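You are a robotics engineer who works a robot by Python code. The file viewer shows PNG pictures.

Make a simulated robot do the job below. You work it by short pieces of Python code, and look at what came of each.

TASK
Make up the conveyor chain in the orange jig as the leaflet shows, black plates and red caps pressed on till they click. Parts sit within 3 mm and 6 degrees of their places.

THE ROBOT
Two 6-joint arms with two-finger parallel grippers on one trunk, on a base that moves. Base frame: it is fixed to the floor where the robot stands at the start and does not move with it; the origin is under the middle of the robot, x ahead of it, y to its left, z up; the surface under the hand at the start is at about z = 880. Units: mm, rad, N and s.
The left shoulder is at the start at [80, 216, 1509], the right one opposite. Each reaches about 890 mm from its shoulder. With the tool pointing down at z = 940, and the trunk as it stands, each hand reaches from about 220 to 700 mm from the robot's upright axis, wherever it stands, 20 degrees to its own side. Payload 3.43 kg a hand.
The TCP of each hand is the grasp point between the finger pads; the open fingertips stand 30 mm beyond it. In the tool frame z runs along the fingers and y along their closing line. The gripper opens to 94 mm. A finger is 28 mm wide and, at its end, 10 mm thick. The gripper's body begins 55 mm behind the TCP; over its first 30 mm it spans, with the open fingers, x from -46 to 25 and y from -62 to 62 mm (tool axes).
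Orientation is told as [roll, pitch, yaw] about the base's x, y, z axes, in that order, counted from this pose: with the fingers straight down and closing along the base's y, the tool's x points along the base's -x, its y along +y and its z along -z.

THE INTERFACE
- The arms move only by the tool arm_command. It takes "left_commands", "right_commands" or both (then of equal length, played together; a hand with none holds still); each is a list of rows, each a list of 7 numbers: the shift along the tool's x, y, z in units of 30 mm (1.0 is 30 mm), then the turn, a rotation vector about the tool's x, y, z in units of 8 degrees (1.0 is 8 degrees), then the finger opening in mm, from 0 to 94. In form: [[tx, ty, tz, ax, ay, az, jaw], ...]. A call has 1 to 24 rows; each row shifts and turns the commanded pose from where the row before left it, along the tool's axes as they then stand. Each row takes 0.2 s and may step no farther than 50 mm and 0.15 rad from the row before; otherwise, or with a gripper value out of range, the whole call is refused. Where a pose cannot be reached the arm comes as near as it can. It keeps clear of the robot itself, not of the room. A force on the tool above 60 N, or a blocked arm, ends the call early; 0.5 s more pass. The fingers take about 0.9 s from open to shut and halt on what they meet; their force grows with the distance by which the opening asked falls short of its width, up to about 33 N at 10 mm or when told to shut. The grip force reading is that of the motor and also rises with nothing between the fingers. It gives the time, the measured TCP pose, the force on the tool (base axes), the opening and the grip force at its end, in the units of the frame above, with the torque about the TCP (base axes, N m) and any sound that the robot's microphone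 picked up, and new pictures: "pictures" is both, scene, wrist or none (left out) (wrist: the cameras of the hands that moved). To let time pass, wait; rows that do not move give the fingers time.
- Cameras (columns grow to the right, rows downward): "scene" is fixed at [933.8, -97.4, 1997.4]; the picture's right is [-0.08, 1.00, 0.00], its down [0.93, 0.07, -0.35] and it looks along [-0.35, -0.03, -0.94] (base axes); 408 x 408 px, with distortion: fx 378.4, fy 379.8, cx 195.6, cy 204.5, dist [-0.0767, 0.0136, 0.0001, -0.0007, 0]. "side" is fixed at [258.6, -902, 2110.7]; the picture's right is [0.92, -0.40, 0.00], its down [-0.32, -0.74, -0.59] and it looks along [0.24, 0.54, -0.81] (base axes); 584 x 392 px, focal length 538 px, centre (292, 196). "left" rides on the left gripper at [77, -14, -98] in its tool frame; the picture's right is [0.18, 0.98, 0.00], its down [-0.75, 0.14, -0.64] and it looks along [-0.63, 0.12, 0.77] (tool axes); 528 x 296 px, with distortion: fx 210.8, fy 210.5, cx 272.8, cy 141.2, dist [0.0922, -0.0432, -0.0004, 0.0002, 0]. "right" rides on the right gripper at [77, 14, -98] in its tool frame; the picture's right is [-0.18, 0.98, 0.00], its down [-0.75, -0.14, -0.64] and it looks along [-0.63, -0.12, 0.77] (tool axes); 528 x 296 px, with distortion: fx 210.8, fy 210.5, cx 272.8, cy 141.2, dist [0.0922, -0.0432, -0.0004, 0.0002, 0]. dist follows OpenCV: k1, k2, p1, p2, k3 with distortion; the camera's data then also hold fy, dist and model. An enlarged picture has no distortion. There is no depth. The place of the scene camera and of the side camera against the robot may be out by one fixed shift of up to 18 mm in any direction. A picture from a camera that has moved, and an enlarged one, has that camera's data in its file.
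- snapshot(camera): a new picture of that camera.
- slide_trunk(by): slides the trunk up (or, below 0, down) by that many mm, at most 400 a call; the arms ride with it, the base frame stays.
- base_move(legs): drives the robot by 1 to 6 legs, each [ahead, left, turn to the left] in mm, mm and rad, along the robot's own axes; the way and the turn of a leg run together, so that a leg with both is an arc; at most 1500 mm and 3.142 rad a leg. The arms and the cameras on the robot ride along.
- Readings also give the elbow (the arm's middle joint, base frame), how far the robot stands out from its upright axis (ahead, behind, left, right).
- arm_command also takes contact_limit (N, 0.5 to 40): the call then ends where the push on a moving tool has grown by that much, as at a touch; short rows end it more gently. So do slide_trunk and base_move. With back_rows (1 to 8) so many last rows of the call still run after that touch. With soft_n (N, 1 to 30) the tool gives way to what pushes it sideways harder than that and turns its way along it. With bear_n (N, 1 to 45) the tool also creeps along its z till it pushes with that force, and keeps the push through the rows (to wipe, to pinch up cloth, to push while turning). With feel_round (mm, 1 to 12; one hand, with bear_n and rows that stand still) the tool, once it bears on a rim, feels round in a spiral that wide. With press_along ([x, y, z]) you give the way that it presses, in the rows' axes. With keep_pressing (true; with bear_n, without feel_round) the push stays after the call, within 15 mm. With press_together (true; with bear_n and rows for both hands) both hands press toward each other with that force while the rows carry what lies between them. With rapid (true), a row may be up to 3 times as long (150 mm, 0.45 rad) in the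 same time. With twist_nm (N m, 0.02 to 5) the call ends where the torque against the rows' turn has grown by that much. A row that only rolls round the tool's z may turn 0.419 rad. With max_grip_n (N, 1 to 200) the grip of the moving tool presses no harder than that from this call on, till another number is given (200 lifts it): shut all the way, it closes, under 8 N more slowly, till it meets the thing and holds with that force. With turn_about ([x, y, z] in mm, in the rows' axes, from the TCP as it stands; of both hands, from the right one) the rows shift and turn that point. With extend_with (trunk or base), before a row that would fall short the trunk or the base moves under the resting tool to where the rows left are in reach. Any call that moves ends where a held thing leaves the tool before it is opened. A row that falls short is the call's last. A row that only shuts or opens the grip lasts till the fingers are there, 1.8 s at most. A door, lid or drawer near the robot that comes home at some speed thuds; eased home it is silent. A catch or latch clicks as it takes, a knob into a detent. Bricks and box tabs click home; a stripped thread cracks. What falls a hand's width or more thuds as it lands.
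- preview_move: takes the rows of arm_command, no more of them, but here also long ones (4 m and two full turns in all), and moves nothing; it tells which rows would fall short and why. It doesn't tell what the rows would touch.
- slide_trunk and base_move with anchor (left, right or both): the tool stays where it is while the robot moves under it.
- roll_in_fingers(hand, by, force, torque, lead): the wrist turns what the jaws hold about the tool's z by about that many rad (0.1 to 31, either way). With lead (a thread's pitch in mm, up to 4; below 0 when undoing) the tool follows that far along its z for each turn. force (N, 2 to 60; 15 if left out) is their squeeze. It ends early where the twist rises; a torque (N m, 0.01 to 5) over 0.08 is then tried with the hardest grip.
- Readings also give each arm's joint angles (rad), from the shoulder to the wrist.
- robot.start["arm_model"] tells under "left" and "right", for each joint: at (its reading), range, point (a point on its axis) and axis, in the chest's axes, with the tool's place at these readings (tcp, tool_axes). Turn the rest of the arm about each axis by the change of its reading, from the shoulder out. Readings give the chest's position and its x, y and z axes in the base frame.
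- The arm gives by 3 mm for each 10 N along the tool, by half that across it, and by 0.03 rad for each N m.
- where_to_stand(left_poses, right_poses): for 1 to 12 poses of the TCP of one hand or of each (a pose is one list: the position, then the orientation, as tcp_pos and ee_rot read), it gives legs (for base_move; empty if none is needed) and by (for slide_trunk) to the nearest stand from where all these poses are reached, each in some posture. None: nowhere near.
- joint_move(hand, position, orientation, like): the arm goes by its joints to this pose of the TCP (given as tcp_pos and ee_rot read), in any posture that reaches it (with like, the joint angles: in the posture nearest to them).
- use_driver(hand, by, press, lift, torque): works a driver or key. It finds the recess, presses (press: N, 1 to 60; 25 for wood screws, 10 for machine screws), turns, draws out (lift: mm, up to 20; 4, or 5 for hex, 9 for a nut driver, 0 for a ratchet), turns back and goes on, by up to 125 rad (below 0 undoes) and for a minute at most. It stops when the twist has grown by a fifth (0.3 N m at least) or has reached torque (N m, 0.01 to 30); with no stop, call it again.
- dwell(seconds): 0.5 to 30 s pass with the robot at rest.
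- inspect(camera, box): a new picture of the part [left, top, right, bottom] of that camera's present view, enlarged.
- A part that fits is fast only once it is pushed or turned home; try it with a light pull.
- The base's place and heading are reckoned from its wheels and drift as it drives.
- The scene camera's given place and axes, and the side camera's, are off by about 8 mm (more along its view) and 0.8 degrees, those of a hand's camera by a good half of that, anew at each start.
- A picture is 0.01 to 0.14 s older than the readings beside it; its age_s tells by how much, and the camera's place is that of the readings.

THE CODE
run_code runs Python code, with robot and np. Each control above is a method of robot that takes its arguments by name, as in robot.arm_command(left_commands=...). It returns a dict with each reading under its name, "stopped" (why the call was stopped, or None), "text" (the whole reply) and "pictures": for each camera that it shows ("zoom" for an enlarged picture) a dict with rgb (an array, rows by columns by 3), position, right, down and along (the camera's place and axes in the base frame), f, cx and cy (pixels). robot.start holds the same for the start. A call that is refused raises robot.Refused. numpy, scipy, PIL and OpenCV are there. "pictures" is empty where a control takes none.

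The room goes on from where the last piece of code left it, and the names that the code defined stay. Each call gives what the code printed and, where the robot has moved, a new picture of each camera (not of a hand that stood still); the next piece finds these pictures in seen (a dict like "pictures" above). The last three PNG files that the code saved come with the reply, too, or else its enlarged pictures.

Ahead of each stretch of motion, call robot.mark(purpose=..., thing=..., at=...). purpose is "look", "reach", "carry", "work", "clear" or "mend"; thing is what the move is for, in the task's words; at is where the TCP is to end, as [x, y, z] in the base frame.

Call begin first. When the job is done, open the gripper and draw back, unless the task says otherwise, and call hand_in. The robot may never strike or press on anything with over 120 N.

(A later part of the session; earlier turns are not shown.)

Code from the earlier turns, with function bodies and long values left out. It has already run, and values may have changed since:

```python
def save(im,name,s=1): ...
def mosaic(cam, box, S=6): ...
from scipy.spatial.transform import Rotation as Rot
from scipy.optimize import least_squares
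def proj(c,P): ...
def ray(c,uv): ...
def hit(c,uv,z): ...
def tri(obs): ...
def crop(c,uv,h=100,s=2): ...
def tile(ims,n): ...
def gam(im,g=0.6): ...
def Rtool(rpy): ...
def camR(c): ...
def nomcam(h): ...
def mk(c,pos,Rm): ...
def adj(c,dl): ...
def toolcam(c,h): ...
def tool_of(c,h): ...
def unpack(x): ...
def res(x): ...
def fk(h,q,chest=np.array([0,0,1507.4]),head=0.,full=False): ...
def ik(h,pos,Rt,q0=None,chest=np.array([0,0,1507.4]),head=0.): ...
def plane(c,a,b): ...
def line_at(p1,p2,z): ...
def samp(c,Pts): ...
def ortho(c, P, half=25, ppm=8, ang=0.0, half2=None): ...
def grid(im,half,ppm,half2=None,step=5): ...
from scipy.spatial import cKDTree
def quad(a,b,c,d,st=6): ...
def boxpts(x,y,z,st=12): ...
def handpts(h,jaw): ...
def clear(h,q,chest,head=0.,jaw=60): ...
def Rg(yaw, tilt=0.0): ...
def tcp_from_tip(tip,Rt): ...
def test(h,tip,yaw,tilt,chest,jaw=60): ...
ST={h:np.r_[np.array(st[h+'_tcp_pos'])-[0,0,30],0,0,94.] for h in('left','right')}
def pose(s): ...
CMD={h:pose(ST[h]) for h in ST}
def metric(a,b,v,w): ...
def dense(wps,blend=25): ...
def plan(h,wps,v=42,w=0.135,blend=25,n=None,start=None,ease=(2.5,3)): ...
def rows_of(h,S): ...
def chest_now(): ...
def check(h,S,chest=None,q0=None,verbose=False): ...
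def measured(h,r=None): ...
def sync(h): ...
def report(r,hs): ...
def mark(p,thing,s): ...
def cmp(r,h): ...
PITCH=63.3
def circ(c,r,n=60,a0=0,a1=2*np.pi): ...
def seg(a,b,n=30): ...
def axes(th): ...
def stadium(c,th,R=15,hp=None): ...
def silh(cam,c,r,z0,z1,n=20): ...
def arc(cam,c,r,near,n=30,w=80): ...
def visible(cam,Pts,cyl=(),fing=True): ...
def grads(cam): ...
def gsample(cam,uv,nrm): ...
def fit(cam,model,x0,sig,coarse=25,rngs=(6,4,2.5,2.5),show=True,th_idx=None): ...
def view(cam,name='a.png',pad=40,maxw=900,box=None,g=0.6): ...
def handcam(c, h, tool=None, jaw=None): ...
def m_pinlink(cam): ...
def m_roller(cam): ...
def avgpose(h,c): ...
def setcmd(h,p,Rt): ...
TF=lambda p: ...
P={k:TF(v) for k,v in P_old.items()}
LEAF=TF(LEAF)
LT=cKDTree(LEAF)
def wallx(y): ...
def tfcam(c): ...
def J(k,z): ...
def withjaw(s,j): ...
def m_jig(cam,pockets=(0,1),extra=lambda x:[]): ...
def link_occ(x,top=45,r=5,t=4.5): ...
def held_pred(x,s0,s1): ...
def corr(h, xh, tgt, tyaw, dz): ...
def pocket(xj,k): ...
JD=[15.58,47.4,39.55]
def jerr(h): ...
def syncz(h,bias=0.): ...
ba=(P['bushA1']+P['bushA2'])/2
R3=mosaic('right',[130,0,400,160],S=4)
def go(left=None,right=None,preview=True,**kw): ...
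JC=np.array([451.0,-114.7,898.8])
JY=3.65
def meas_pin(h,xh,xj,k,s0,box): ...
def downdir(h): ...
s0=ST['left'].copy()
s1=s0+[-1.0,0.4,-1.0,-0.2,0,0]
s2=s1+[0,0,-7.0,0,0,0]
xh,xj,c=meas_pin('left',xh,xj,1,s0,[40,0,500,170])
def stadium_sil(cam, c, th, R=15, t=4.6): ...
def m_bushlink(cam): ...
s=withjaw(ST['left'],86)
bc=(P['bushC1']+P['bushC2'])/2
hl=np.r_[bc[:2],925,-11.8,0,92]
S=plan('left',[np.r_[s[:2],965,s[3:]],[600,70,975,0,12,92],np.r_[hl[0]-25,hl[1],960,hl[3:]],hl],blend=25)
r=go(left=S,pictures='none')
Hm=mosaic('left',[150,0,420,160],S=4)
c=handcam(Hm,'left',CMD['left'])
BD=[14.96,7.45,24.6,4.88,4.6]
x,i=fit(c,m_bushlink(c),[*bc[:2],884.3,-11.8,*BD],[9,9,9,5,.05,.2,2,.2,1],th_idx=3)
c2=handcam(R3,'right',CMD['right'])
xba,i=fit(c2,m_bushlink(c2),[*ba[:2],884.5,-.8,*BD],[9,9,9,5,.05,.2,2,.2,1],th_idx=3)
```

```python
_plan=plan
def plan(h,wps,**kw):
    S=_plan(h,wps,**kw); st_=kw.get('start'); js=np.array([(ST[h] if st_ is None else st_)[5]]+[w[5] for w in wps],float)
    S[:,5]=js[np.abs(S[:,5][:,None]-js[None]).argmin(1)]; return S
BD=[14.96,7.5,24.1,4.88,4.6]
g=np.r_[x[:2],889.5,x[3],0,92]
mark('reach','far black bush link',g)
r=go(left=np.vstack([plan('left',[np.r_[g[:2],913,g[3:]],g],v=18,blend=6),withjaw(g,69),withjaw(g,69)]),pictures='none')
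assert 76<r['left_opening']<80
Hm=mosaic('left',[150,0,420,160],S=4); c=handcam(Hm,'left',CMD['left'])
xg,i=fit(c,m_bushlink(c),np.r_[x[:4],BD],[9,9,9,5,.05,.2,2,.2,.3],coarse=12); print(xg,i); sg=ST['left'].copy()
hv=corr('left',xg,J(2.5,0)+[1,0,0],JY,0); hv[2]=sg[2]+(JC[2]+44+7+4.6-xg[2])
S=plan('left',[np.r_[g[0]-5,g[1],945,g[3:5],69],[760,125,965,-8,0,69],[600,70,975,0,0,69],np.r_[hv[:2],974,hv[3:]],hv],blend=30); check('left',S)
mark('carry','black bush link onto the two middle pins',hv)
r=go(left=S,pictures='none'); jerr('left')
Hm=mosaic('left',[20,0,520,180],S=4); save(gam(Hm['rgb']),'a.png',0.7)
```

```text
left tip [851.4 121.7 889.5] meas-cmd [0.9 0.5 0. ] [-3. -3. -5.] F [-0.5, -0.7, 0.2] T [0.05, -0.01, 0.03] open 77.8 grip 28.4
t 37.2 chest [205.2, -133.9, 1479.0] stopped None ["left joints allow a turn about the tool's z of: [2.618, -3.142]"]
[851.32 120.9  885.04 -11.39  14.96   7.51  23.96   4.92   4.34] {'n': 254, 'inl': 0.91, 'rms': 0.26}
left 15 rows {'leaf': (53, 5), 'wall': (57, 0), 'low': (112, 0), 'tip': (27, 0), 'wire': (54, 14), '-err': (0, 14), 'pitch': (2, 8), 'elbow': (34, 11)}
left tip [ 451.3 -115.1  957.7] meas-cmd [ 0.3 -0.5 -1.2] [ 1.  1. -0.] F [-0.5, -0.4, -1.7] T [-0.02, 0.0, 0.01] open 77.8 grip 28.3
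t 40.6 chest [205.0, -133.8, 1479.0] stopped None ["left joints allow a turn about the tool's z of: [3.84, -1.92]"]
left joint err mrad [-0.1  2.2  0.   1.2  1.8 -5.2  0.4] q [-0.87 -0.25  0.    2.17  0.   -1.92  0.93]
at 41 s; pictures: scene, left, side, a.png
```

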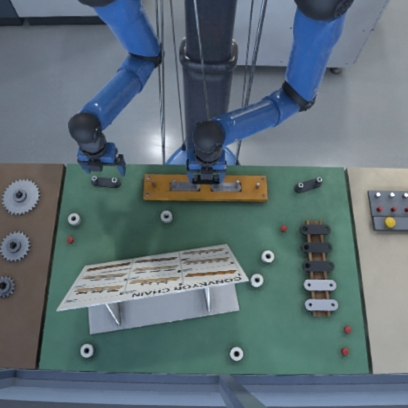

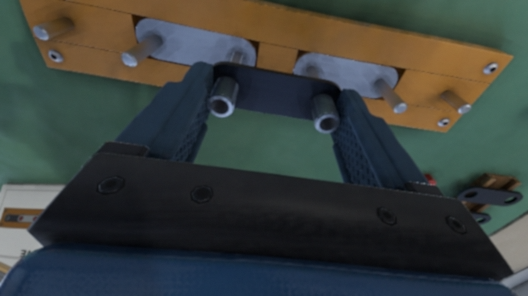

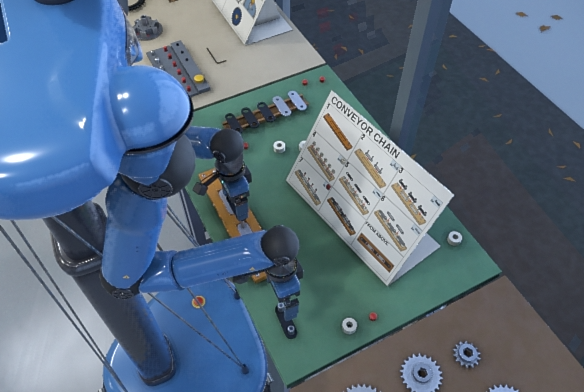

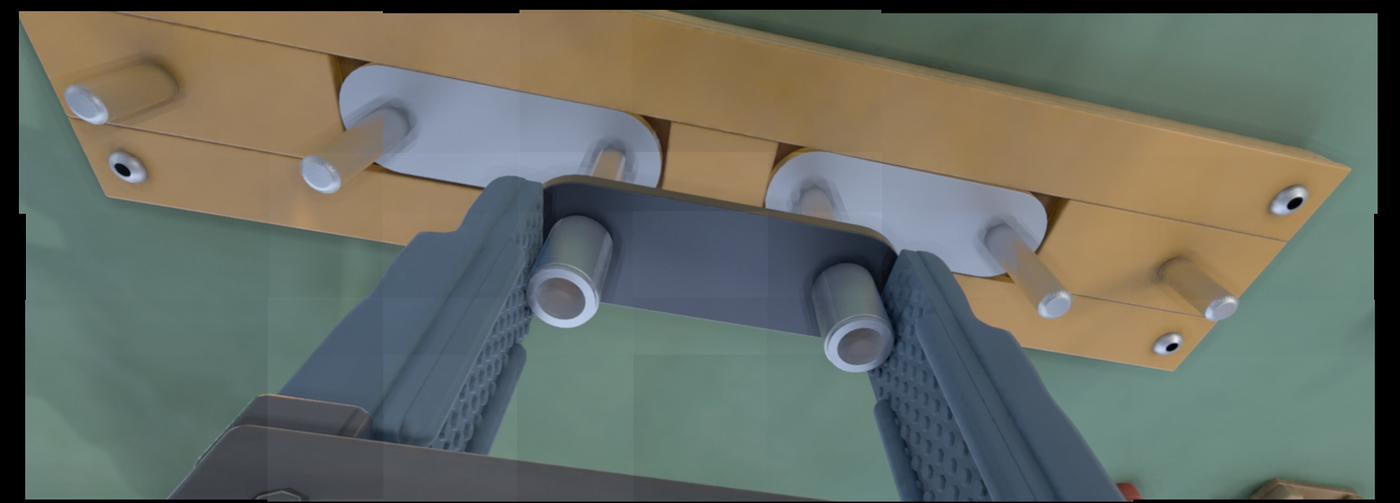

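```python
def tilted(model,k):
    # params k,k+1: small rotations (mrad) of the model about x,y through x[:3]
    def m(x):
        cv,cyl=model(x); Rm=Rot.from_rotvec([x[k]/1000,x[k+1]/1000,0]).as_matrix(); c=np.array(x[:3])
        return [((a-c)@Rm.T+c,b@Rm.T) for a,b in cv],cyl
    return m
def level(cam,c,rx,ry):
    Rm=Rot.from_rotvec([rx/1000,ry/1000,0]).as_matrix().T; p,Rt=cam['tool']
    d=mk(cam,Rm@(cam['position']-p)+p,Rm@camR(cam)); d['tool']=(p,Rm@Rt); return d,Rm@(np.asarray(c)-p)+p
def linkpose(x,k):
    u,v=axes(x[3]); o=x[6+3*k:9+3*k]; return np.r_[np.array(x[:3])+u*((2*k-1)*PITCH+o[0])+v*o[1]+[0,0,x[12]],x[3]+o[2]]
def m_full(cam,occ=()):
    # x: c(3), yaw, rx, ry, linkA(du,dv,dth), linkB(du,dv,dth), link dz, pin h, jig pin h, W, half length
    def m(x):
        c=np.array(x[:3]); u,v=axes(x[3]); cv=[]; cyl=list(occ); w,l=JD[:2]; W=x[15]
        for s in(1,-1):
            cv+=[seg(c+u*a+s*v*w,c+u*b+s*v*w,n) for a,b,n in((-185,-100,25),(-25,25,20),(100,185,25))]
            cv+=[seg(c-u*185+s*v*W,c+u*185+s*v*W,70),seg(c+s*u*x[16]-v*38,c+s*u*x[16]+v*38,20)]
            for e_ in(PITCH-l,PITCH+l): cv+=[seg(c+s*u*e_+v*a,c+s*u*e_+v*b,8) for a,b in((-14.5,-6),(6,14.5))]
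            p=c+s*u*2.5*PITCH; cv+=silh(cam,p,4.4,c[2]+2,c[2]+22,10)+[arc(cam,p+[0,0,x[14]],3.2,False,14,50)]; cyl.append((p[0],p[1],3.8,c[2],c[2]+x[14]-1))
        for k in(0,1):
            lp=linkpose(x,k); uu,_=axes(lp[3]); t=np.radians(lp[3])
            cv+=[circ(lp[:3]+uu*PITCH/2,14.96,40,t,t+np.pi),circ(lp[:3]-uu*PITCH/2,14.96,40,t+np.pi,t+2*np.pi)]
            for s in(1,-1):
                p=lp[:3]+s*uu*PITCH/2; cv+=silh(cam,p,4.44,p[2]+3,p[2]+41,20)+[arc(cam,p+[0,0,x[13]],3.24,False,16,50)]; cyl.append((p[0],p[1],3.8,p[2],p[2]+43))
        return cv,cyl
    return tilted(m,4)
def pins_of(x):
    u,v=axes(x[3]); out=[np.array(x[:3])-2.5*PITCH*u]
    for k in(0,1):
        lp=linkpose(x,k); uu,_=axes(lp[3]); out+=[lp[:3]-uu*PITCH/2,lp[:3]+uu*PITCH/2]
    return np.array(out+[np.array(x[:3])+2.5*PITCH*u])
c=handcam(Hm,'left',CMD['left']); y,d=held_pred(xg,sg,ST['left']); y[3]+=d
xh,i=fit(c,m_bushlink(c),y,[9,9,9,5,.05,.2,2,.2,.3],coarse=8); print('held',xh,i,y)
XF0=np.r_[JC,JY,0,0,np.zeros(6),-.3,44,26,39.55,190]
SF=[9,9,9,5,30,30,2,2,2,2,2,2,1,2,3,1,2]
xf,i=fit(c,m_full(c,link_occ(xh,24,8)),XF0,SF); print(xf,i)
cl,cc=level(c,xf[:3],xf[4],xf[5]); xl=xf.copy(); xl[:3]=cc; xl[4:6]=0
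xh2,i=fit(cl,m_bushlink(cl),xh,[9,9,9,5,.05,.2,2,.2,.3],coarse=0); print('held',xh2,i)
pn=pins_of(xl); print(pn,np.linalg.norm(np.diff(pn,axis=0),axis=1))
print('off',(pn[2]+pn[3])/2-xh2[:3],np.degrees(np.arctan2(-(pn[3]-pn[2])[0],(pn[3]-pn[2])[1]))-xh2[3])
view(c,maxw=1500)
```

```text
held [ 452.14 -114.69  954.01    3.65   14.75    7.43   24.33    4.89    4.33] {'n': 254, 'inl': 0.98, 'rms': 0.31} [ 452.   -114.7   954.4     3.65   14.96    7.51   23.96    4.92    4.34]
[ 452.55 -114.27  898.92    3.65   -0.7    -1.17   -0.53   -0.48    0.2    -0.39   -0.19   -0.45    0.2    44.     27.35   39.84  189.28] {'n': 540, 'inl': 0.91, 'rms': 0.43}
held [ 452.11 -114.67  953.98    3.63   14.75    7.42   24.39    4.89    4.32] {'n': 254, 'inl': 0.98, 'rms': 0.32}
[[ 462.5  -272.14  898.92]
 [ 458.14 -209.52  899.13]
 [ 453.9  -146.36  899.13]
 [ 450.01  -83.05  899.13]
 [ 446.48  -19.84  899.13]
 [ 442.38   43.72  898.92]] [62.77 63.3  63.44 63.3  63.7 ]
off [ -0.15  -0.03 -54.85] -0.11480857704996161
at 41 s; pictures: a.png
```

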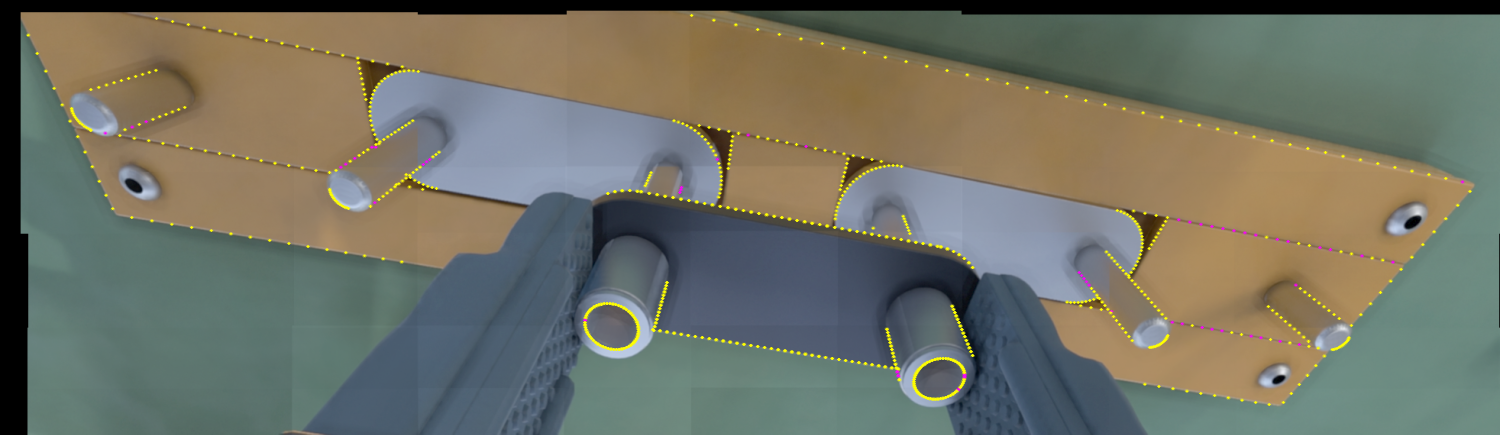

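```python
s0=ST['left'].copy(); s1=s0+[-0.15,-0.03,-3,-0.1,0,0]; s2=s0+[-0.15,-0.03,-51.5,-0.1,0,0]
S=np.vstack([s1,np.linspace(s1,s1-[0,0,9,0,0,0],4)[1:],np.linspace(s1-[0,0,9,0,0,0],s2,9)[1:]])
mark('carry','black bush link down the two middle pins',s2)
r=go(left=S,contact_limit=8,pictures='none'); jerr('left')
if r['stopped']: syncz('left')
print(ST['left'][2]-s0[2])
Hm=mosaic('left',[130,0,430,160],S=4); save(gam(Hm['rgb']),'a.png',0.7)
```

```text
left tip [ 450.5 -115.1  908.8] meas-cmd [-0.3 -0.4  1.4] [-2. -0. -2.] F [1.5, -0.1, -0.2] T [-0.05, -0.08, -0.03] open 77.8 grip 28.6
t 43.3 chest [205.2, -132.3, 1478.0] stopped None ["left joints allow a turn about the tool's z of: [3.84, -1.92]"]
left joint err mrad [ 0.8 -6.   0.   9.1  1.8  1.1 -0.8] q [-0.87 -0.27  0.    2.03  0.   -1.76  0.93]
-51.5
at 43 s; pictures: scene, left, side, a.png
```

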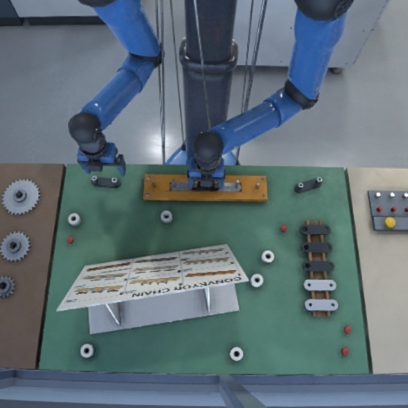

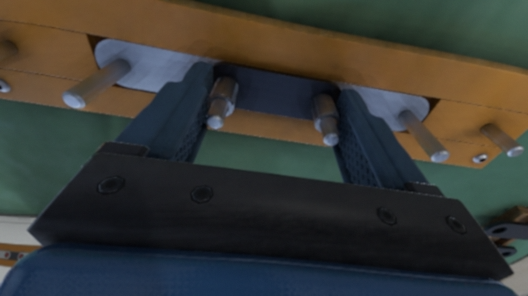

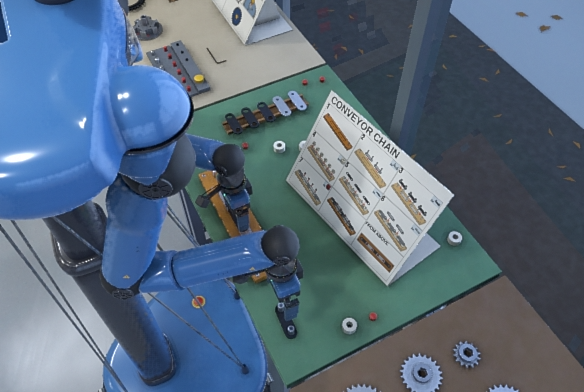

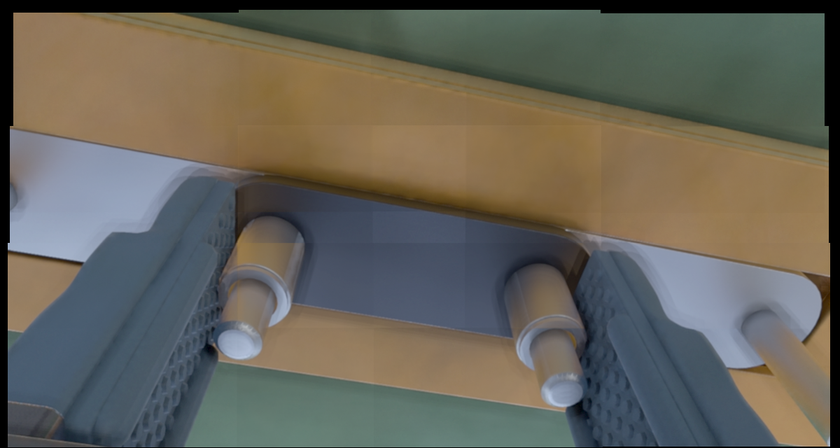

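```python
bb=(P['bushB1']+P['bushB2'])/2; print(bb)
def prev(h,wps):
    S=np.array(wps,float); t=robot.preview_move(**{h+'_commands':rows_of(h,S)})['text']; return t[:150]
s=ST['left']
for dv in ((0,0),(-50,20),(-60,30),(-80,20),(-80,30),(-100,0),(-100,20),(-120,0)):
    d=np.r_[dv,0]
    print(dv,'L',prev('left',[np.r_[s[:2],960,s[3:]],np.r_[bb[:2]-d[:2]+[40,-40],960,22,0,92],np.r_[bb[:2]-d[:2]+[0,8],960,22,0,92],np.r_[bb[:2]-d[:2]+[0,8],889,22,0,92]]))
    print(dv,'R',prev('right',[np.r_[xba[:2]-d[:2]+[0,-8],965,-1,0,92],np.r_[xba[:2]-d[:2]+[0,-8],889,-1,0,92]]))
save(np.zeros((8,8,3)),'a.png')
```

```text
[417.23 206.63 909.31]
(0, 0) L left hand would fall short: row 2, 3, 4 (row 2: the arm would meet the robot's body; short by 25.0 mm and 0.035 rad; no clear posture reaches the last
(0, 0) R right hand would fall short: row 1, 2 (row 1: the arm would meet the robot's body; short by 30.0 mm and 0.017 rad; no clear posture reaches the last p
(-50, 20) L left hand would fall short: row 3, 4 (row 3: the arm would meet the robot's body; short by 25.0 mm and 0.0 rad; no clear posture reaches the last pose
(-50, 20) R every row is in reach
(-60, 30) L left hand would fall short: row 3, 4 (row 3: the arm would meet the robot's body; short by 11.0 mm and 0.0 rad; no clear posture reaches the last pose
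(-60, 30) R every row is in reach
(-80, 20) L every row is in reach
(-80, 20) R every row is in reach
(-80, 30) L every row is in reach
(-80, 30) R every row is in reach
(-100, 0) L every row is in reach
(-100, 0) R every row is in reach
(-100, 20) L every row is in reach
(-100, 20) R every row is in reach
(-120, 0) L every row is in reach
(-120, 0) R every row is in reach
at 43 s; pictures: scene, side, a.png
```

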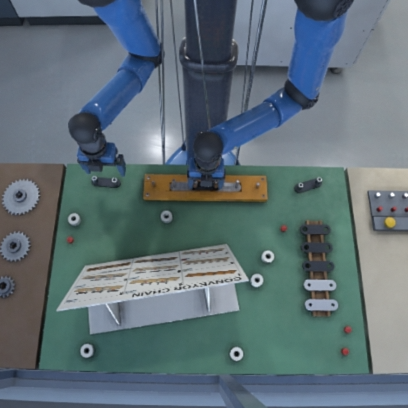

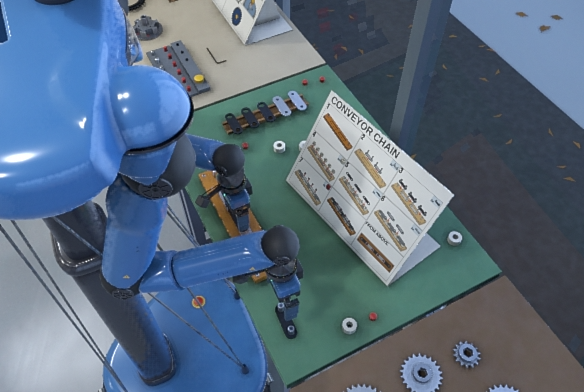

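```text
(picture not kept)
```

```python
s=withjaw(ST['left'],92)
mark('clear','let go of the black bush link',s)
r=go(left=[s],pictures='none')
w=np.r_[440,95,960,15,0,92]
S=plan('left',[np.r_[s[:2],966,s[3:]],w],blend=14); check('left',S)
mark('reach','left black bush link',w)
r=go(left=S,pictures='none')
robot.mark(purpose='reach',thing='near black bush links: step back to free the elbows',at=[float(v) for v in CMD['left'][0]])
r=robot.base_move(legs=[[-100,0,0]],anchor='both'); LAST=r; print(r['stopped'],r['robot x, y, heading'],r['chest position'])
Lm=mosaic('left',[20,0,520,180],S=4); Rm_=mosaic('right',[130,0,528,160],S=4)
for h,cc in(('right',Rm_),('left',Lm)): setcmd(h,*avgpose(h,cc)); print(ST[h])
c=handcam(Lm,'left',CMD['left']); xbb,i=fit(c,m_bushlink(c),[*bb[:2],884.6,22,*BD],[9,9,9,5,.05,.2,2,.2,.3],th_idx=3,coarse=35); print(xbb,i)
c2=handcam(Rm_,'right',CMD['right']); xba2,i=fit(c2,m_bushlink(c2),[*xba[:2],884.6,-.9,*BD],[9,9,9,5,.05,.2,2,.2,.3],th_idx=3,coarse=35); print(xba2,i,xba[:4])
save(tile([view(c,None,maxw=500),view(c2,None,maxw=500)],2),'a.png')
```

```text
left tip [ 449.  -114.7  908.3] meas-cmd [-1.8  0.   0.9] [-2. -0. -2.] F [-0.1, -0.6, 0.3] T [0.01, 0.01, 0.01] open 91.5 grip 0.0
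t 43.8 chest [204.8, -132.4, 1477.9] stopped None ["left joints allow a turn about the tool's z of: [3.84, -1.92]"]
left 9 rows {'leaf': (169, 0), 'wall': (468, 8), 'low': (128, 0), 'tip': (43, 0), 'wire': (47, 0), '-err': (0, 8), 'pitch': (7, 2), 'elbow': (18, 6)}
left tip [440.7  95.2 959.1] meas-cmd [ 0.9  0.2 -0.9] [-2.  6.  0.] F [0.4, 0.2, 0.6] T [0.0, -0.01, 0.02] open 91.5 grip 0.0
t 46.0 chest [205.1, -132.6, 1478.0] stopped None ["left joints allow a turn about the tool's z of: [3.142, -2.793]"]
None [102.1, -137.9, -0.003] [102.9, -133.7, 1478.3]
right [ 452.92 -408.55  998.09] [ 451.3 -408.7  998.8] [ 0.31 -0.81  0.16]
[ 452.09 -408.65  968.44   -0.28    0.     91.64]
left [438.49  95.97 987.79] [439.2  95.7 988.5] [-0.52 -1.29 -0.4 ]
[438.73  95.85 958.15  15.     0.    92.  ]
[414.01 207.88 884.29  22.06  14.78   7.47  24.23   4.84   4.61] {'n': 237, 'inl': 0.97, 'rms': 0.27}
[ 451.74 -429.34  884.4    -0.99   14.76    7.5    24.84    4.91    4.56] {'n': 302, 'inl': 0.98, 'rms': 0.28} [ 454.58 -428.61  884.61   -0.9 ]
at 49 s; pictures: scene, right, left, side, a.png
```

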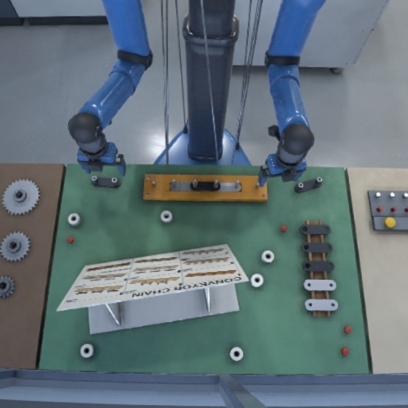

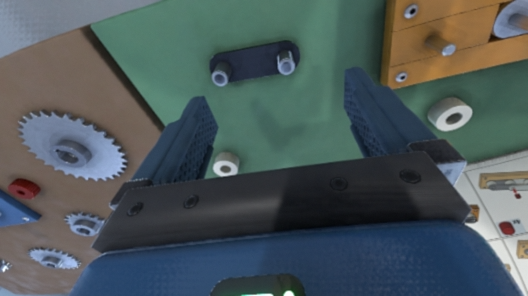

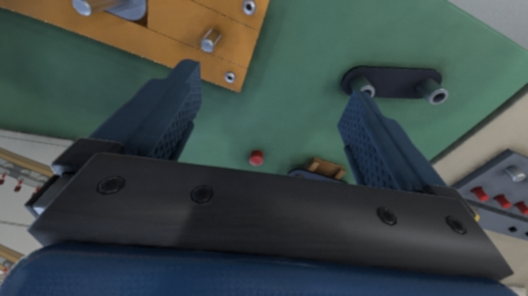

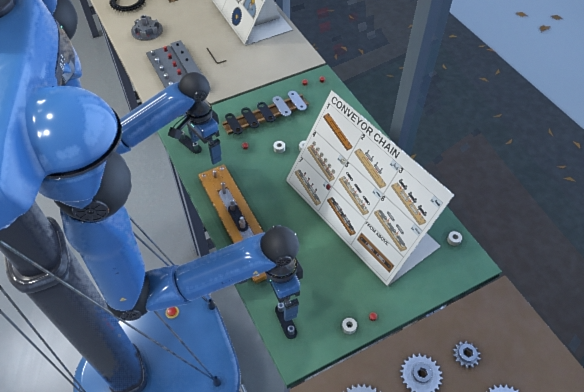

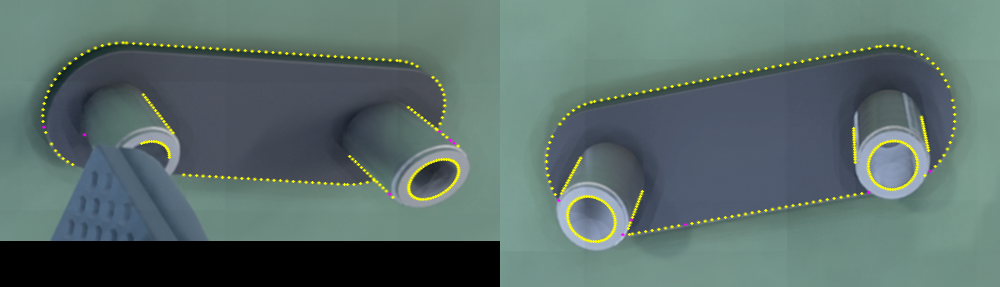

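```python
def shift_world(sh,th=0.,c0=(450,-110,0)):
    global P,LEAF,LT,JC,JY,WOFF
    Rz=Rot.from_euler('z',th,degrees=True).as_matrix(); c0=np.array(c0,float); f=lambda p:(np.asarray(p,float)-c0)@Rz.T+c0+np.r_[sh,0]
    P={k:f(v) for k,v in P.items()}; LEAF=f(LEAF); LT=cKDTree(LEAF); JC=f(JC); JY+=th
JC=np.array([452.0,-114.6,898.8]); shift_world([-3.0,0.2])
BD=[14.8,7.5,24.3,4.88,4.6]
def both(wl,wr,**kw):
    n=max(len(plan('left',wl,**kw)),len(plan('right',wr,**kw))); return plan('left',wl,n=n,**kw),plan('right',wr,n=n,**kw)
gl_=np.r_[xbb[:2],889.5,xbb[3],0,92]; gr_=np.r_[xba2[:2],889.5,xba2[3],0,91.64]
SL,SR=both([np.r_[gl_[:2],940,gl_[3:]],gl_],[np.r_[gr_[:2],935,gr_[3:]],gr_],v=28,blend=16,ease=(2,4))
check('left',SL); check('right',SR)
mark('reach','the two near black bush links',gl_)
r=go(left=np.vstack([SL,withjaw(gl_,69),withjaw(gl_,69)]),right=np.vstack([SR,withjaw(gr_,69),withjaw(gr_,69)]),pictures='none')
assert 76<r['left_opening']<80 and 76<r['right_opening']<80
XG={}; SG={}; ims=[]
for h,x,box in(('left',xbb,[150,0,420,160]),('right',xba2,[130,0,400,160])):
    c=handcam(mosaic(h,box,S=4),h,CMD[h]); XG[h],i=fit(c,m_bushlink(c),np.r_[x[:4],BD],[9,9,9,5,.05,.2,2,.2,.3],coarse=15); print(XG[h],i); SG[h]=ST[h].copy(); ims.append(view(c,None,maxw=450))
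W={}
for h,k in(('left',4.5),('right',.5)):
    hv=corr(h,XG[h],J(k,0),JY,0); hv[2]=SG[h][2]+(JC[2]+44+7+4.6-XG[h][2])
    W[h]=[np.r_[SG[h][:2],968,SG[h][3:]],np.r_[hv[:2],976,hv[3:]],hv]
SL,SR=both(W['left'],W['right'],blend=25); check('left',SL); check('right',SR)
mark('carry','black bush links over the end pins',W['left'][-1])
r=go(left=SL,right=SR,pictures='none')
save(tile(ims,2),'a.png')
```

```text
left 8 rows {'leaf': (198, 0), 'wall': (471, 0), 'low': (96, 7), 'tip': (10, 7), 'wire': (229, 0), '-err': (0, 7), 'pitch': (9, 0), 'elbow': (39, 0)}
right 8 rows {'leaf': (218, 7), 'wall': (490, 0), 'low': (96, 7), 'tip': (10, 7), 'wire': (222, 7), '-err': (0, 7), 'pitch': (6, 0), 'elbow': (43, 0)}
left tip [413.9 207.  891.4] meas-cmd [-0.2 -1.   1.9] [ 3. -3. -3.] F [0.5, -0.5, 1.0] T [-0.12, -0.06, -0.03] open 77.4 grip 29.6
right tip [ 452.5 -429.6  888.7] meas-cmd [ 0.9 -0.3 -0.8] [1. 2. 2.] F [0.2, 0.7, 0.1] T [0.0, -0.02, -0.01] open 77.9 grip 27.9
t 51.7 chest [102.4, -133.5, 1478.2] stopped None ["left joints allow a turn about the tool's z of: [2.793, -2.967]", "right joints allow a turn about the tool's z of: [3.142, -2.618]"]
[414.   207.76 883.24  22.31  14.94   7.52  24.06   4.87   4.59] {'n': 256, 'inl': 0.96, 'rms': 0.28}
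[ 452.13 -429.05  884.78   -1.21   14.8     7.34   24.51    4.91    4.15] {'n': 254, 'inl': 0.94, 'rms': 0.34}
left 9 rows {'leaf': (181, 8), 'wall': (475, 8), 'low': (111, 0), 'tip': (26, 0), 'wire': (176, 8), '-err': (0, 8), 'pitch': (3, 6), 'elbow': (33, 4)}
right 9 rows {'leaf': (201, 8), 'wall': (476, 8), 'low': (110, 0), 'tip': (25, 0), 'wire': (184, 8), '-err': (0, 8), 'pitch': (2, 6), 'elbow': (40, 4)}
left tip [441.8  10.4 963.6] meas-cmd [ 0.8 -1.7  2.9] [ 0. -1.  4.] F [-0.6, 0.0, -1.5] T [-0.03, 0.03, 0.02] open 77.4 grip 29.3
right tip [ 455.4 -239.7  958.4] meas-cmd [-1.3  1.3 -0.7] [ 5.  0. -5.] F [-0.3, 0.1, -1.3] T [0.01, -0.05, -0.02] open 77.9 grip 28.6
t 54.0 chest [102.4, -133.4, 1478.2] stopped None ["left joints allow a turn about the tool's z of: [3.316, -2.618]", "right joints allow a turn about the tool's z of: [2.618, -3.316]"]
at 54 s; pictures: scene, right, left, side, a.png
```

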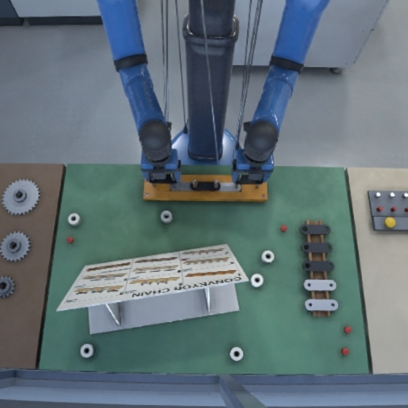

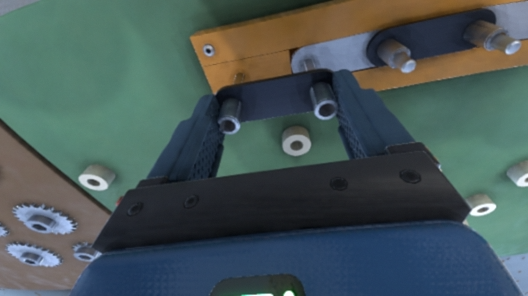

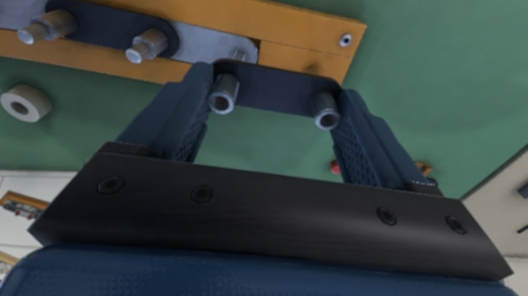

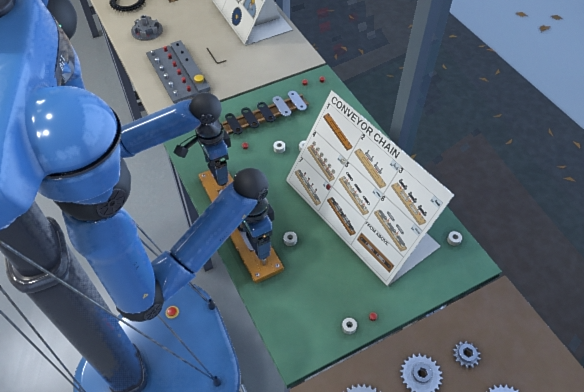

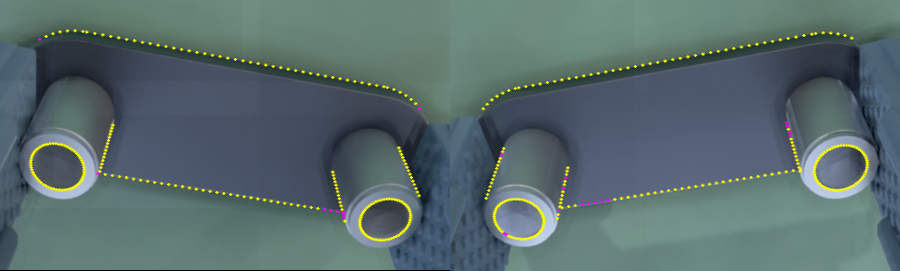

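```python
def stack_occ(links=(),rollers=(),tops=()):
    o=[]
    for k in links: o+=link_occ([*J(k,JC[2]+4.6),JY],24.3,8.2)
    for k in rollers: o+=[(*J(k,0)[:2],18.3,JC[2]+4,JC[2]+23)]
    for k,z in tops: o+=link_occ([*J(k,z),JY],0)
    return o
XF={}; XH={}; CAM={}
XFD=np.r_[0,0,-.3,-.3,0,-.3,-.2,0,.2,44,27.3,39.8,189.3]
SF=[9,9,9,5,10,10,1,1,1,1,1,1,.3,1,1,.3,1]
def meas_bush(h,x0,s0,k,links,box,xf0=None):
    c=handcam(mosaic(h,box,S=4),h,CMD[h]); y,d=held_pred(x0,s0,ST[h]); y[3]+=d
    xh,i=fit(c,m_bushlink(c),np.r_[y[:4],BD],[9,9,9,5,.05,.2,2,.2,.3],coarse=8); print(h,'held',xh,i)
    xf,i=fit(c,m_full(c,link_occ(xh,24,8)+stack_occ(links)),np.r_[JC,JY,XFD] if xf0 is None else xf0,SF); print('  jig',xf,i)
    cl,cc=level(c,xf[:3],xf[4],xf[5]); xl=xf.copy(); xl[:3]=cc; xl[4:6]=0
    cl['marks']=[]; xh2,i=fit(cl,m_bushlink(cl),xh,[9,9,9,5,.05,.2,2,.2,.3],coarse=0)
    pn=pins_of(xl); a,b=pn[int(k-.5)],pn[int(k+.5)]
    off=np.r_[(a+b)/2-xh2[:3],np.degrees(np.arctan2(-(b-a)[0],(b-a)[1]))-xh2[3]]; print('  off',off,'pin gap',np.linalg.norm(b-a))
    XF[h]=xf; XH[h]=xh; CAM[h]=c; return off
OFF={}
OFF['left']=meas_bush('left',XG['left'],SG['left'],4.5,[2.5],[0,0,420,160])
OFF['right']=meas_bush('right',XG['right'],SG['right'],.5,[2.5],[130,0,528,160])
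save(tile([view(CAM[h],None,maxw=1200) for h in('left','right')],1),'a.png')
```

```text
left held [440.91  11.89 954.06   3.66  14.8    7.41  24.49   4.88   4.32] {'n': 256, 'inl': 0.98, 'rms': 0.25}
  jig [ 449.36 -113.36  897.48    3.46    0.33   -0.11   -0.32   -0.33    0.02   -0.04   -0.19   -0.7     0.2    45.43   27.3    39.54  189.26] {'n': 177, 'inl': 0.78, 'rms': 0.31}
  off [  0.9    1.08 -56.42  -0.03] pin gap 63.33914382959571
right held [ 457.14 -240.75  954.44    3.67   14.8     7.45   24.44    4.9     4.22] {'n': 254, 'inl': 0.97, 'rms': 0.26}
  jig [ 448.95 -115.41  899.55    3.93   -1.16    0.82   -0.43   -0.12    0.09   -0.64   -0.2    -0.      0.19   44.02   27.3    40.22  189.52] {'n': 217, 'inl': 0.92, 'rms': 0.34}
  off [  0.51  -1.11 -54.69   0.36] pin gap 62.87416026294473
at 54 s; pictures: a.png
```

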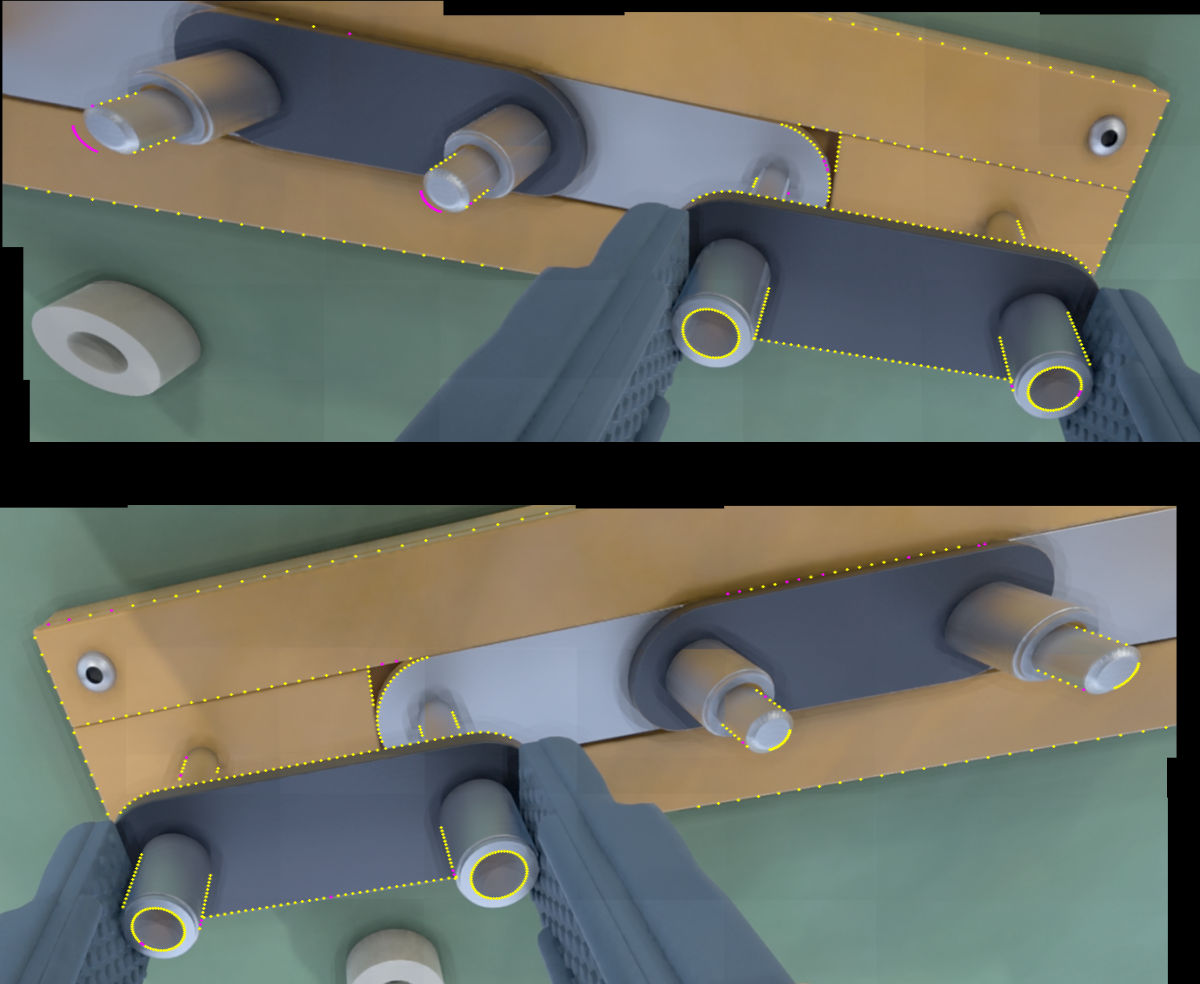

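```python
SF=[9,9,9,5,15,15,1,1,1,1,1,1,.1,.1,.1,.3,1]
def fit_full(c,h,occ,xf0=None):
    best=None
    e_=measured(h)[0]-CMD[h][0]
    for dz in(0,-1.5,1.5):
        x0=np.r_[JC-e_+[0,0,dz],JY,XFD]; c['marks_']=c.get('marks',[]); c['marks']=[]
        xf,i=fit(c,m_full(c,occ),x0,SF,rngs=(10,7,5,3.5,2.5,2.5)); mk_=c['marks']; c['marks']=c['marks_']
        if best is None or i['inl']>best[1]['inl']: best=(xf,i,mk_)
        if i['inl']>.88: break
    c['marks']=c['marks']+best[2]; return best[:2]
def meas_bush(h,x0,s0,k,links,box):
    c=handcam(mosaic(h,box,S=4),h,CMD[h]); y,d=held_pred(x0,s0,ST[h]); y[3]+=d
    xh,i=fit(c,m_bushlink(c),np.r_[y[:4],BD],[9,9,9,5,.05,.2,2,.2,.3],coarse=8); print(h,'held',xh[:4],i)
    xf,i=fit_full(c,h,link_occ(xh,24,8)+stack_occ(links)); print('  jig',xf[:12],i)
    cl,cc=level(c,xf[:3],xf[4],xf[5]); xl=xf.copy(); xl[:3]=cc; xl[4:6]=0
    cl['marks']=[]; xh2,i=fit(cl,m_bushlink(cl),xh,[9,9,9,5,.05,.2,2,.2,.3],coarse=0)
    pn=pins_of(xl); a,b=pn[int(k-.5)],pn[int(k+.5)]
    off=np.r_[(a+b)/2-xh2[:3],np.degrees(np.arctan2(-(b-a)[0],(b-a)[1]))-xh2[3]]; print('  off',off,'pin gap',np.linalg.norm(b-a))
    XF[h]=xf; XH[h]=xh; CAM[h]=c; return off
OFF['left']=meas_bush('left',XG['left'],SG['left'],4.5,[2.5],[0,0,420,160])
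OFF['right']=meas_bush('right',XG['right'],SG['right'],.5,[2.5],[130,0,528,160])
save(tile([view(CAM[h],None,maxw=1000) for h in('left',)],1),'a.png')
```

```text
left held [440.91  11.89 954.07   3.65] {'n': 256, 'inl': 0.98, 'rms': 0.25}
  jig [ 449.51 -113.31  896.95    3.45    0.04   -1.93    0.34   -0.7     0.06   -0.12   -0.2    -0.71] {'n': 184, 'inl': 0.94, 'rms': 0.31}
  off [  0.94   1.11 -56.94  -0.03] pin gap 63.41843261911326
right held [ 457.13 -240.75  954.44    3.67] {'n': 254, 'inl': 0.98, 'rms': 0.25}
  jig [ 448.96 -115.41  899.53    3.92   -1.57    1.37   -0.43   -0.14    0.12   -0.61   -0.22   -0.01] {'n': 217, 'inl': 0.92, 'rms': 0.33}
  off [  0.54  -1.08 -54.65   0.36] pin gap 62.872300102058595
at 54 s; pictures: a.png
```

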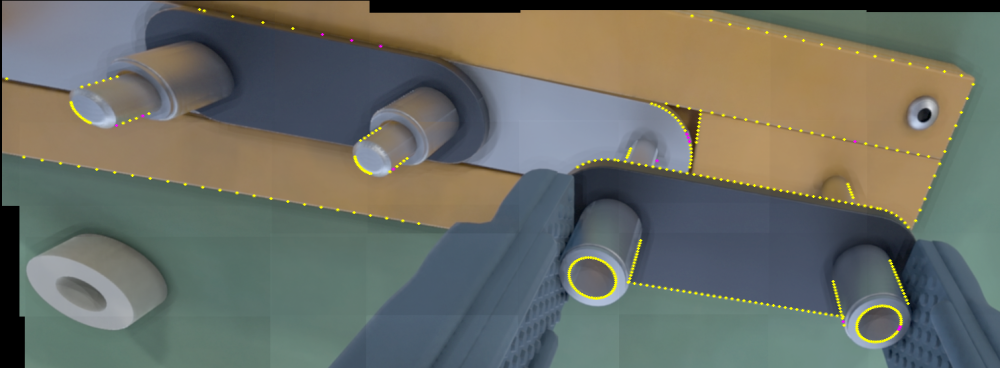

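```python
S0={h:ST[h].copy() for h in ST}; N={}
for h in ST:
    o=OFF[h]; N[h]=ST[h]+[.75*o[0],.75*o[1],o[2]+44+4.6+2.8,.75*o[3],0,0]
r=go(left=plan('left',[N['left']],n=2),right=plan('right',[N['right']],n=2),pictures='none')
OFF['left']=meas_bush('left',XH['left'],S0['left'],4.5,[2.5],[0,0,420,160])
OFF['right']=meas_bush('right',XH['right'],S0['right'],.5,[2.5],[130,0,528,160])
save(tile([view(CAM[h],None,maxw=700) for h in('left','right')],2),'a.png')
```

```text
left tip [440.9  11.6 956.2] meas-cmd [-0.8 -1.3  1.1] [-1. -1.  1.] F [-0.8, 1.3, -1.1] T [-0.02, -0.05, -0.02] open 77.4 grip 29.6
right tip [ 456.1 -242.7  956.3] meas-cmd [-0.9 -0.9  0.4] [ 4.  2. -1.] F [0.0, 0.2, -1.3] T [-0.02, -0.02, 0.0] open 77.9 grip 29.0
t 54.6 chest [102.6, -133.4, 1478.2] stopped None ["left joints allow a turn about the tool's z of: [3.316, -2.618]", "right joints allow a turn about the tool's z of: [2.618, -3.316]"]
left held [441.61  12.73 948.53   3.64] {'n': 256, 'inl': 0.99, 'rms': 0.25}
  jig [ 449.07 -113.5   897.19    3.24    6.5    16.98   -0.3    -0.15   -0.06    0.02    0.06   -0.98] {'n': 178, 'inl': 0.89, 'rms': 0.44}
  off [  1.74  -0.23 -50.9   -0.06] pin gap 63.28521622194958
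right held [ 457.52 -241.56  951.16    3.93] {'n': 254, 'inl': 0.97, 'rms': 0.26}
  jig [ 449.55 -115.16  898.41    3.57   -6.26    1.68   -0.41   -0.29    0.11   -0.24   -0.31   -0.05] {'n': 192, 'inl': 0.95, 'rms': 0.31}
  off [ -0.12   0.24 -51.86   0.04] pin gap 62.895101530184434
at 55 s; pictures: scene, left, side, a.png
```

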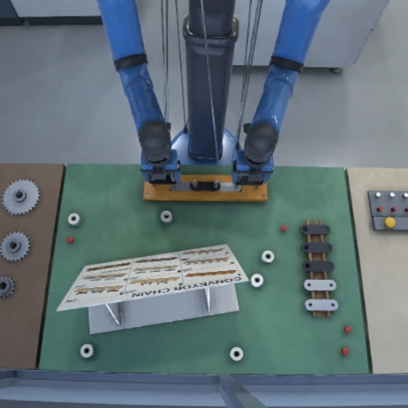

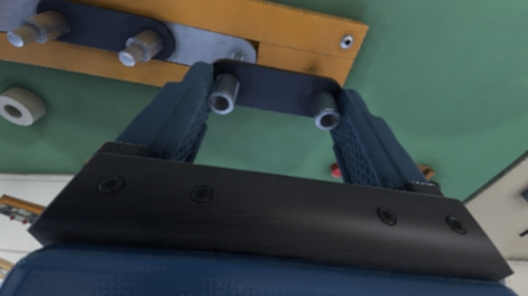

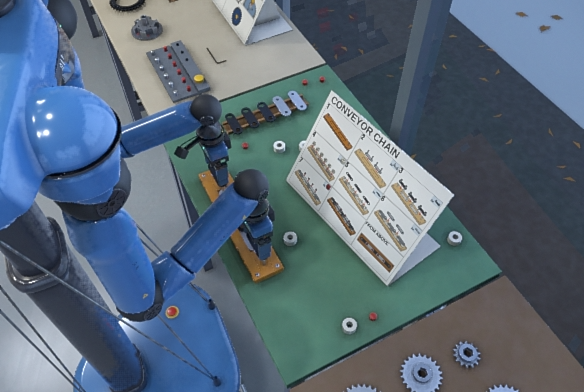

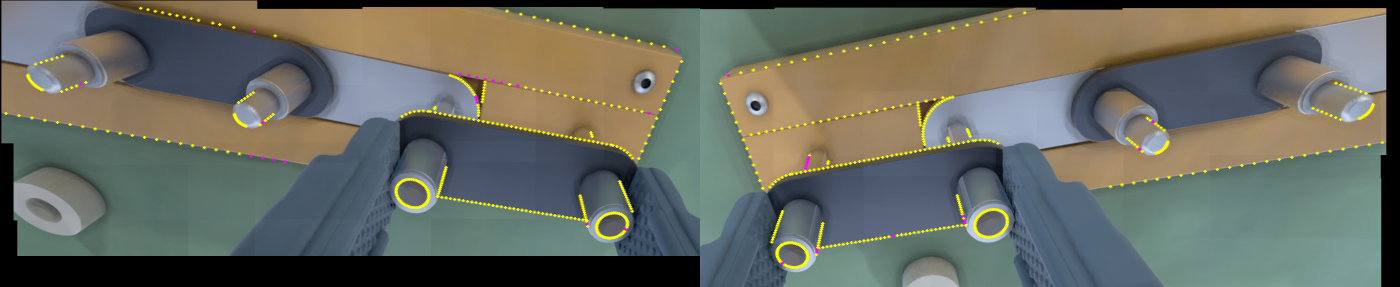

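```python
def fit(cam,model,x0,sig,coarse=25,rngs=(6,4,2.5,2.5),th_idx=None):
    x0=np.array(x0,float); x=x0.copy(); sig=np.array(sig,float)
    def geom(x):
        cv,cyl=model(x); return np.vstack([a for a,b in cv]),np.vstack([b for a,b in cv]),cyl
    def prep(x):
        Pt,Tg,cyl=geom(x); ok=visible(cam,Pt,cyl); uv=proj(cam,Pt[ok]); t=proj(cam,Pt[ok]+.1*Tg[ok])-uv; t/=np.linalg.norm(t,axis=1)[:,None]
        return ok,uv,np.stack([-t[:,1],t[:,0]],1)
    def solve(x,ok,tgt,nr,w,fs):
        def f(y):
            e_=((proj(cam,geom(y)[0][ok])-tgt)*nr).sum(1); return np.r_[w*np.sign(e_)*fs*np.sqrt(np.log1p((e_/fs)**2)),(y-x0)/sig*1.5]
        s=least_squares(f,x,max_nfev=25); return s.x,((proj(cam,geom(s.x)[0][ok])-tgt)*nr).sum(1)
    if coarse:
        best=None
        for dth in ((0,) if th_idx is None else (-2,-1,0,1,2)):
            y=x.copy()
            if th_idx is not None: y[th_idx]+=dth
            ok,uv,nr=prep(y); g=np.arange(-coarse,coarse+1,1.5); sh=np.stack(np.meshgrid(g,g),-1).reshape(-1,2)
            sc=np.sqrt(gsample(cam,uv[:,None,:]+sh[None],nr)).mean(0)
            if best is None or sc.max()>best[0]: best=(sc.max(),y,sh[sc.argmax()],ok,uv)
        _,y,sh,ok,uv=best
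        s=least_squares(lambda d:(proj(cam,geom(y+np.r_[d,np.zeros(len(y)-2)])[0][ok])-uv-sh).ravel(),[0,0]); x=y+np.r_[s.x,np.zeros(len(y)-2)]
    for rg in rngs:
        ok,uv,nr=prep(x); k=np.arange(-rg,rg+.01,.25)
        g=gsample(cam,uv[:,None,:]+k[None,:,None]*nr[:,None,:],nr); i=(g*np.exp(-.5*(k/rg)**2*.5)).argmax(1)
        gm=g[np.arange(len(i)),i]; w=np.minimum(1,gm/4)*((i>0)&(i<len(k)-1))
        x,rs=solve(x,ok,uv+k[i][:,None]*nr,nr,w,max(.7,rg/4))
    inl=(w>.3)&(np.abs(rs)<1.2)
    info={'n':int(ok.sum()),'inl':round(float(inl.mean()),2),'rms':round(float(np.sqrt(np.mean(rs[inl]**2))),2)}
    cam.setdefault('marks',[]).append((proj(cam,geom(x)[0][ok]),inl))
    return x,info
SF=[9,9,9,5,2,2,.6,.4,.5,.6,.4,.5,.1,.1,.1,.3,1]
OFF['left']=meas_bush('left',XH['left'],ST['left'],4.5,[2.5],[0,0,420,160])
OFF['right']=meas_bush('right',XH['right'],ST['right'],.5,[2.5],[130,0,528,160])
save(tile([view(CAM[h],None,maxw=1100) for h in('left',)],1),'a.png')
```

```text
left held [441.61  12.73 948.55   3.63] {'n': 256, 'inl': 0.99, 'rms': 0.27}
  jig [ 449.59 -113.42  897.74    3.33    0.74   -0.32    0.16   -0.36    0.05   -0.13   -0.07   -0.62] {'n': 168, 'inl': 0.91, 'rms': 0.33}
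  off [  0.74   0.13 -50.59  -0.08] pin gap 63.42804089425992
right held [ 457.53 -241.56  951.21    3.93] {'n': 254, 'inl': 0.96, 'rms': 0.26}
  jig [ 449.31 -115.19  898.85    3.69   -1.09    0.13   -0.35   -0.19    0.06   -0.61   -0.23   -0.03] {'n': 204, 'inl': 0.94, 'rms': 0.37}
  off [ -0.14  -0.08 -52.11  -0.06] pin gap 62.94629164025992
at 55 s; pictures: a.png
```

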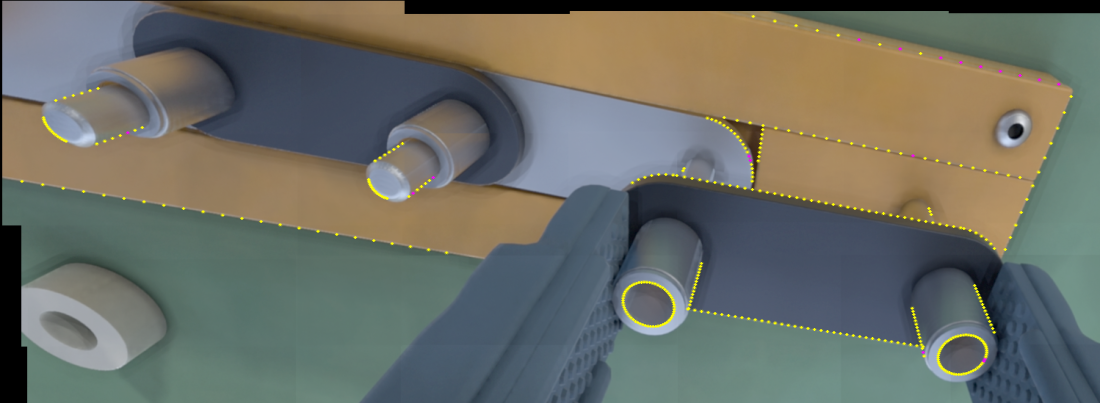

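```python
SS={}; S0={h:ST[h].copy() for h in ST}
for h in ST:
    o=OFF[h]; s1=ST[h]+[.85*o[0],.85*o[1],-1,0,0,0]; s2=s1.copy(); s2[2]=ST[h][2]+o[2]+4.6-1.0; sm=s1-[0,0,7,0,0,0]
    SS[h]=np.vstack([s1,np.linspace(s1,sm,4)[1:],np.linspace(sm,s2,10)[1:]])
mark('carry','black bush links down their pins',SS['left'][-1])
r=go(left=SS['left'],right=SS['right'],contact_limit=8,pictures='none')
if r['stopped']: syncz('left'); syncz('right')
print([ST[h][2]-S0[h][2] for h in ST])
save(tile([gam(mosaic(h,[130,0,430,160],S=2)['rgb']) for h in('left','right')],2),'a.png')
```

```text
left tip [443.4  11.6 910.5] meas-cmd [ 1.1 -1.3  2.4] [-2.  1.  1.] F [-0.3, 0.9, 0.5] T [0.06, -0.06, 0.0] open 77.4 grip 29.8
right tip [ 455.2 -242.   907.1] meas-cmd [-1.8 -0.1 -0.2] [ 4.  0. -1.] F [-0.2, -0.2, -0.7] T [-0.03, 0.0, 0.01] open 77.9 grip 28.1
t 57.6 chest [102.4, -133.6, 1478.2] stopped None ["left joints allow a turn about the tool's z of: [3.316, -2.618]", "right joints allow a turn about the tool's z of: [2.618, -3.316]"]
[np.float64(-46.988140596856965), np.float64(-48.512591565320804)]
at 58 s; pictures: scene, right, left, side, a.png
```

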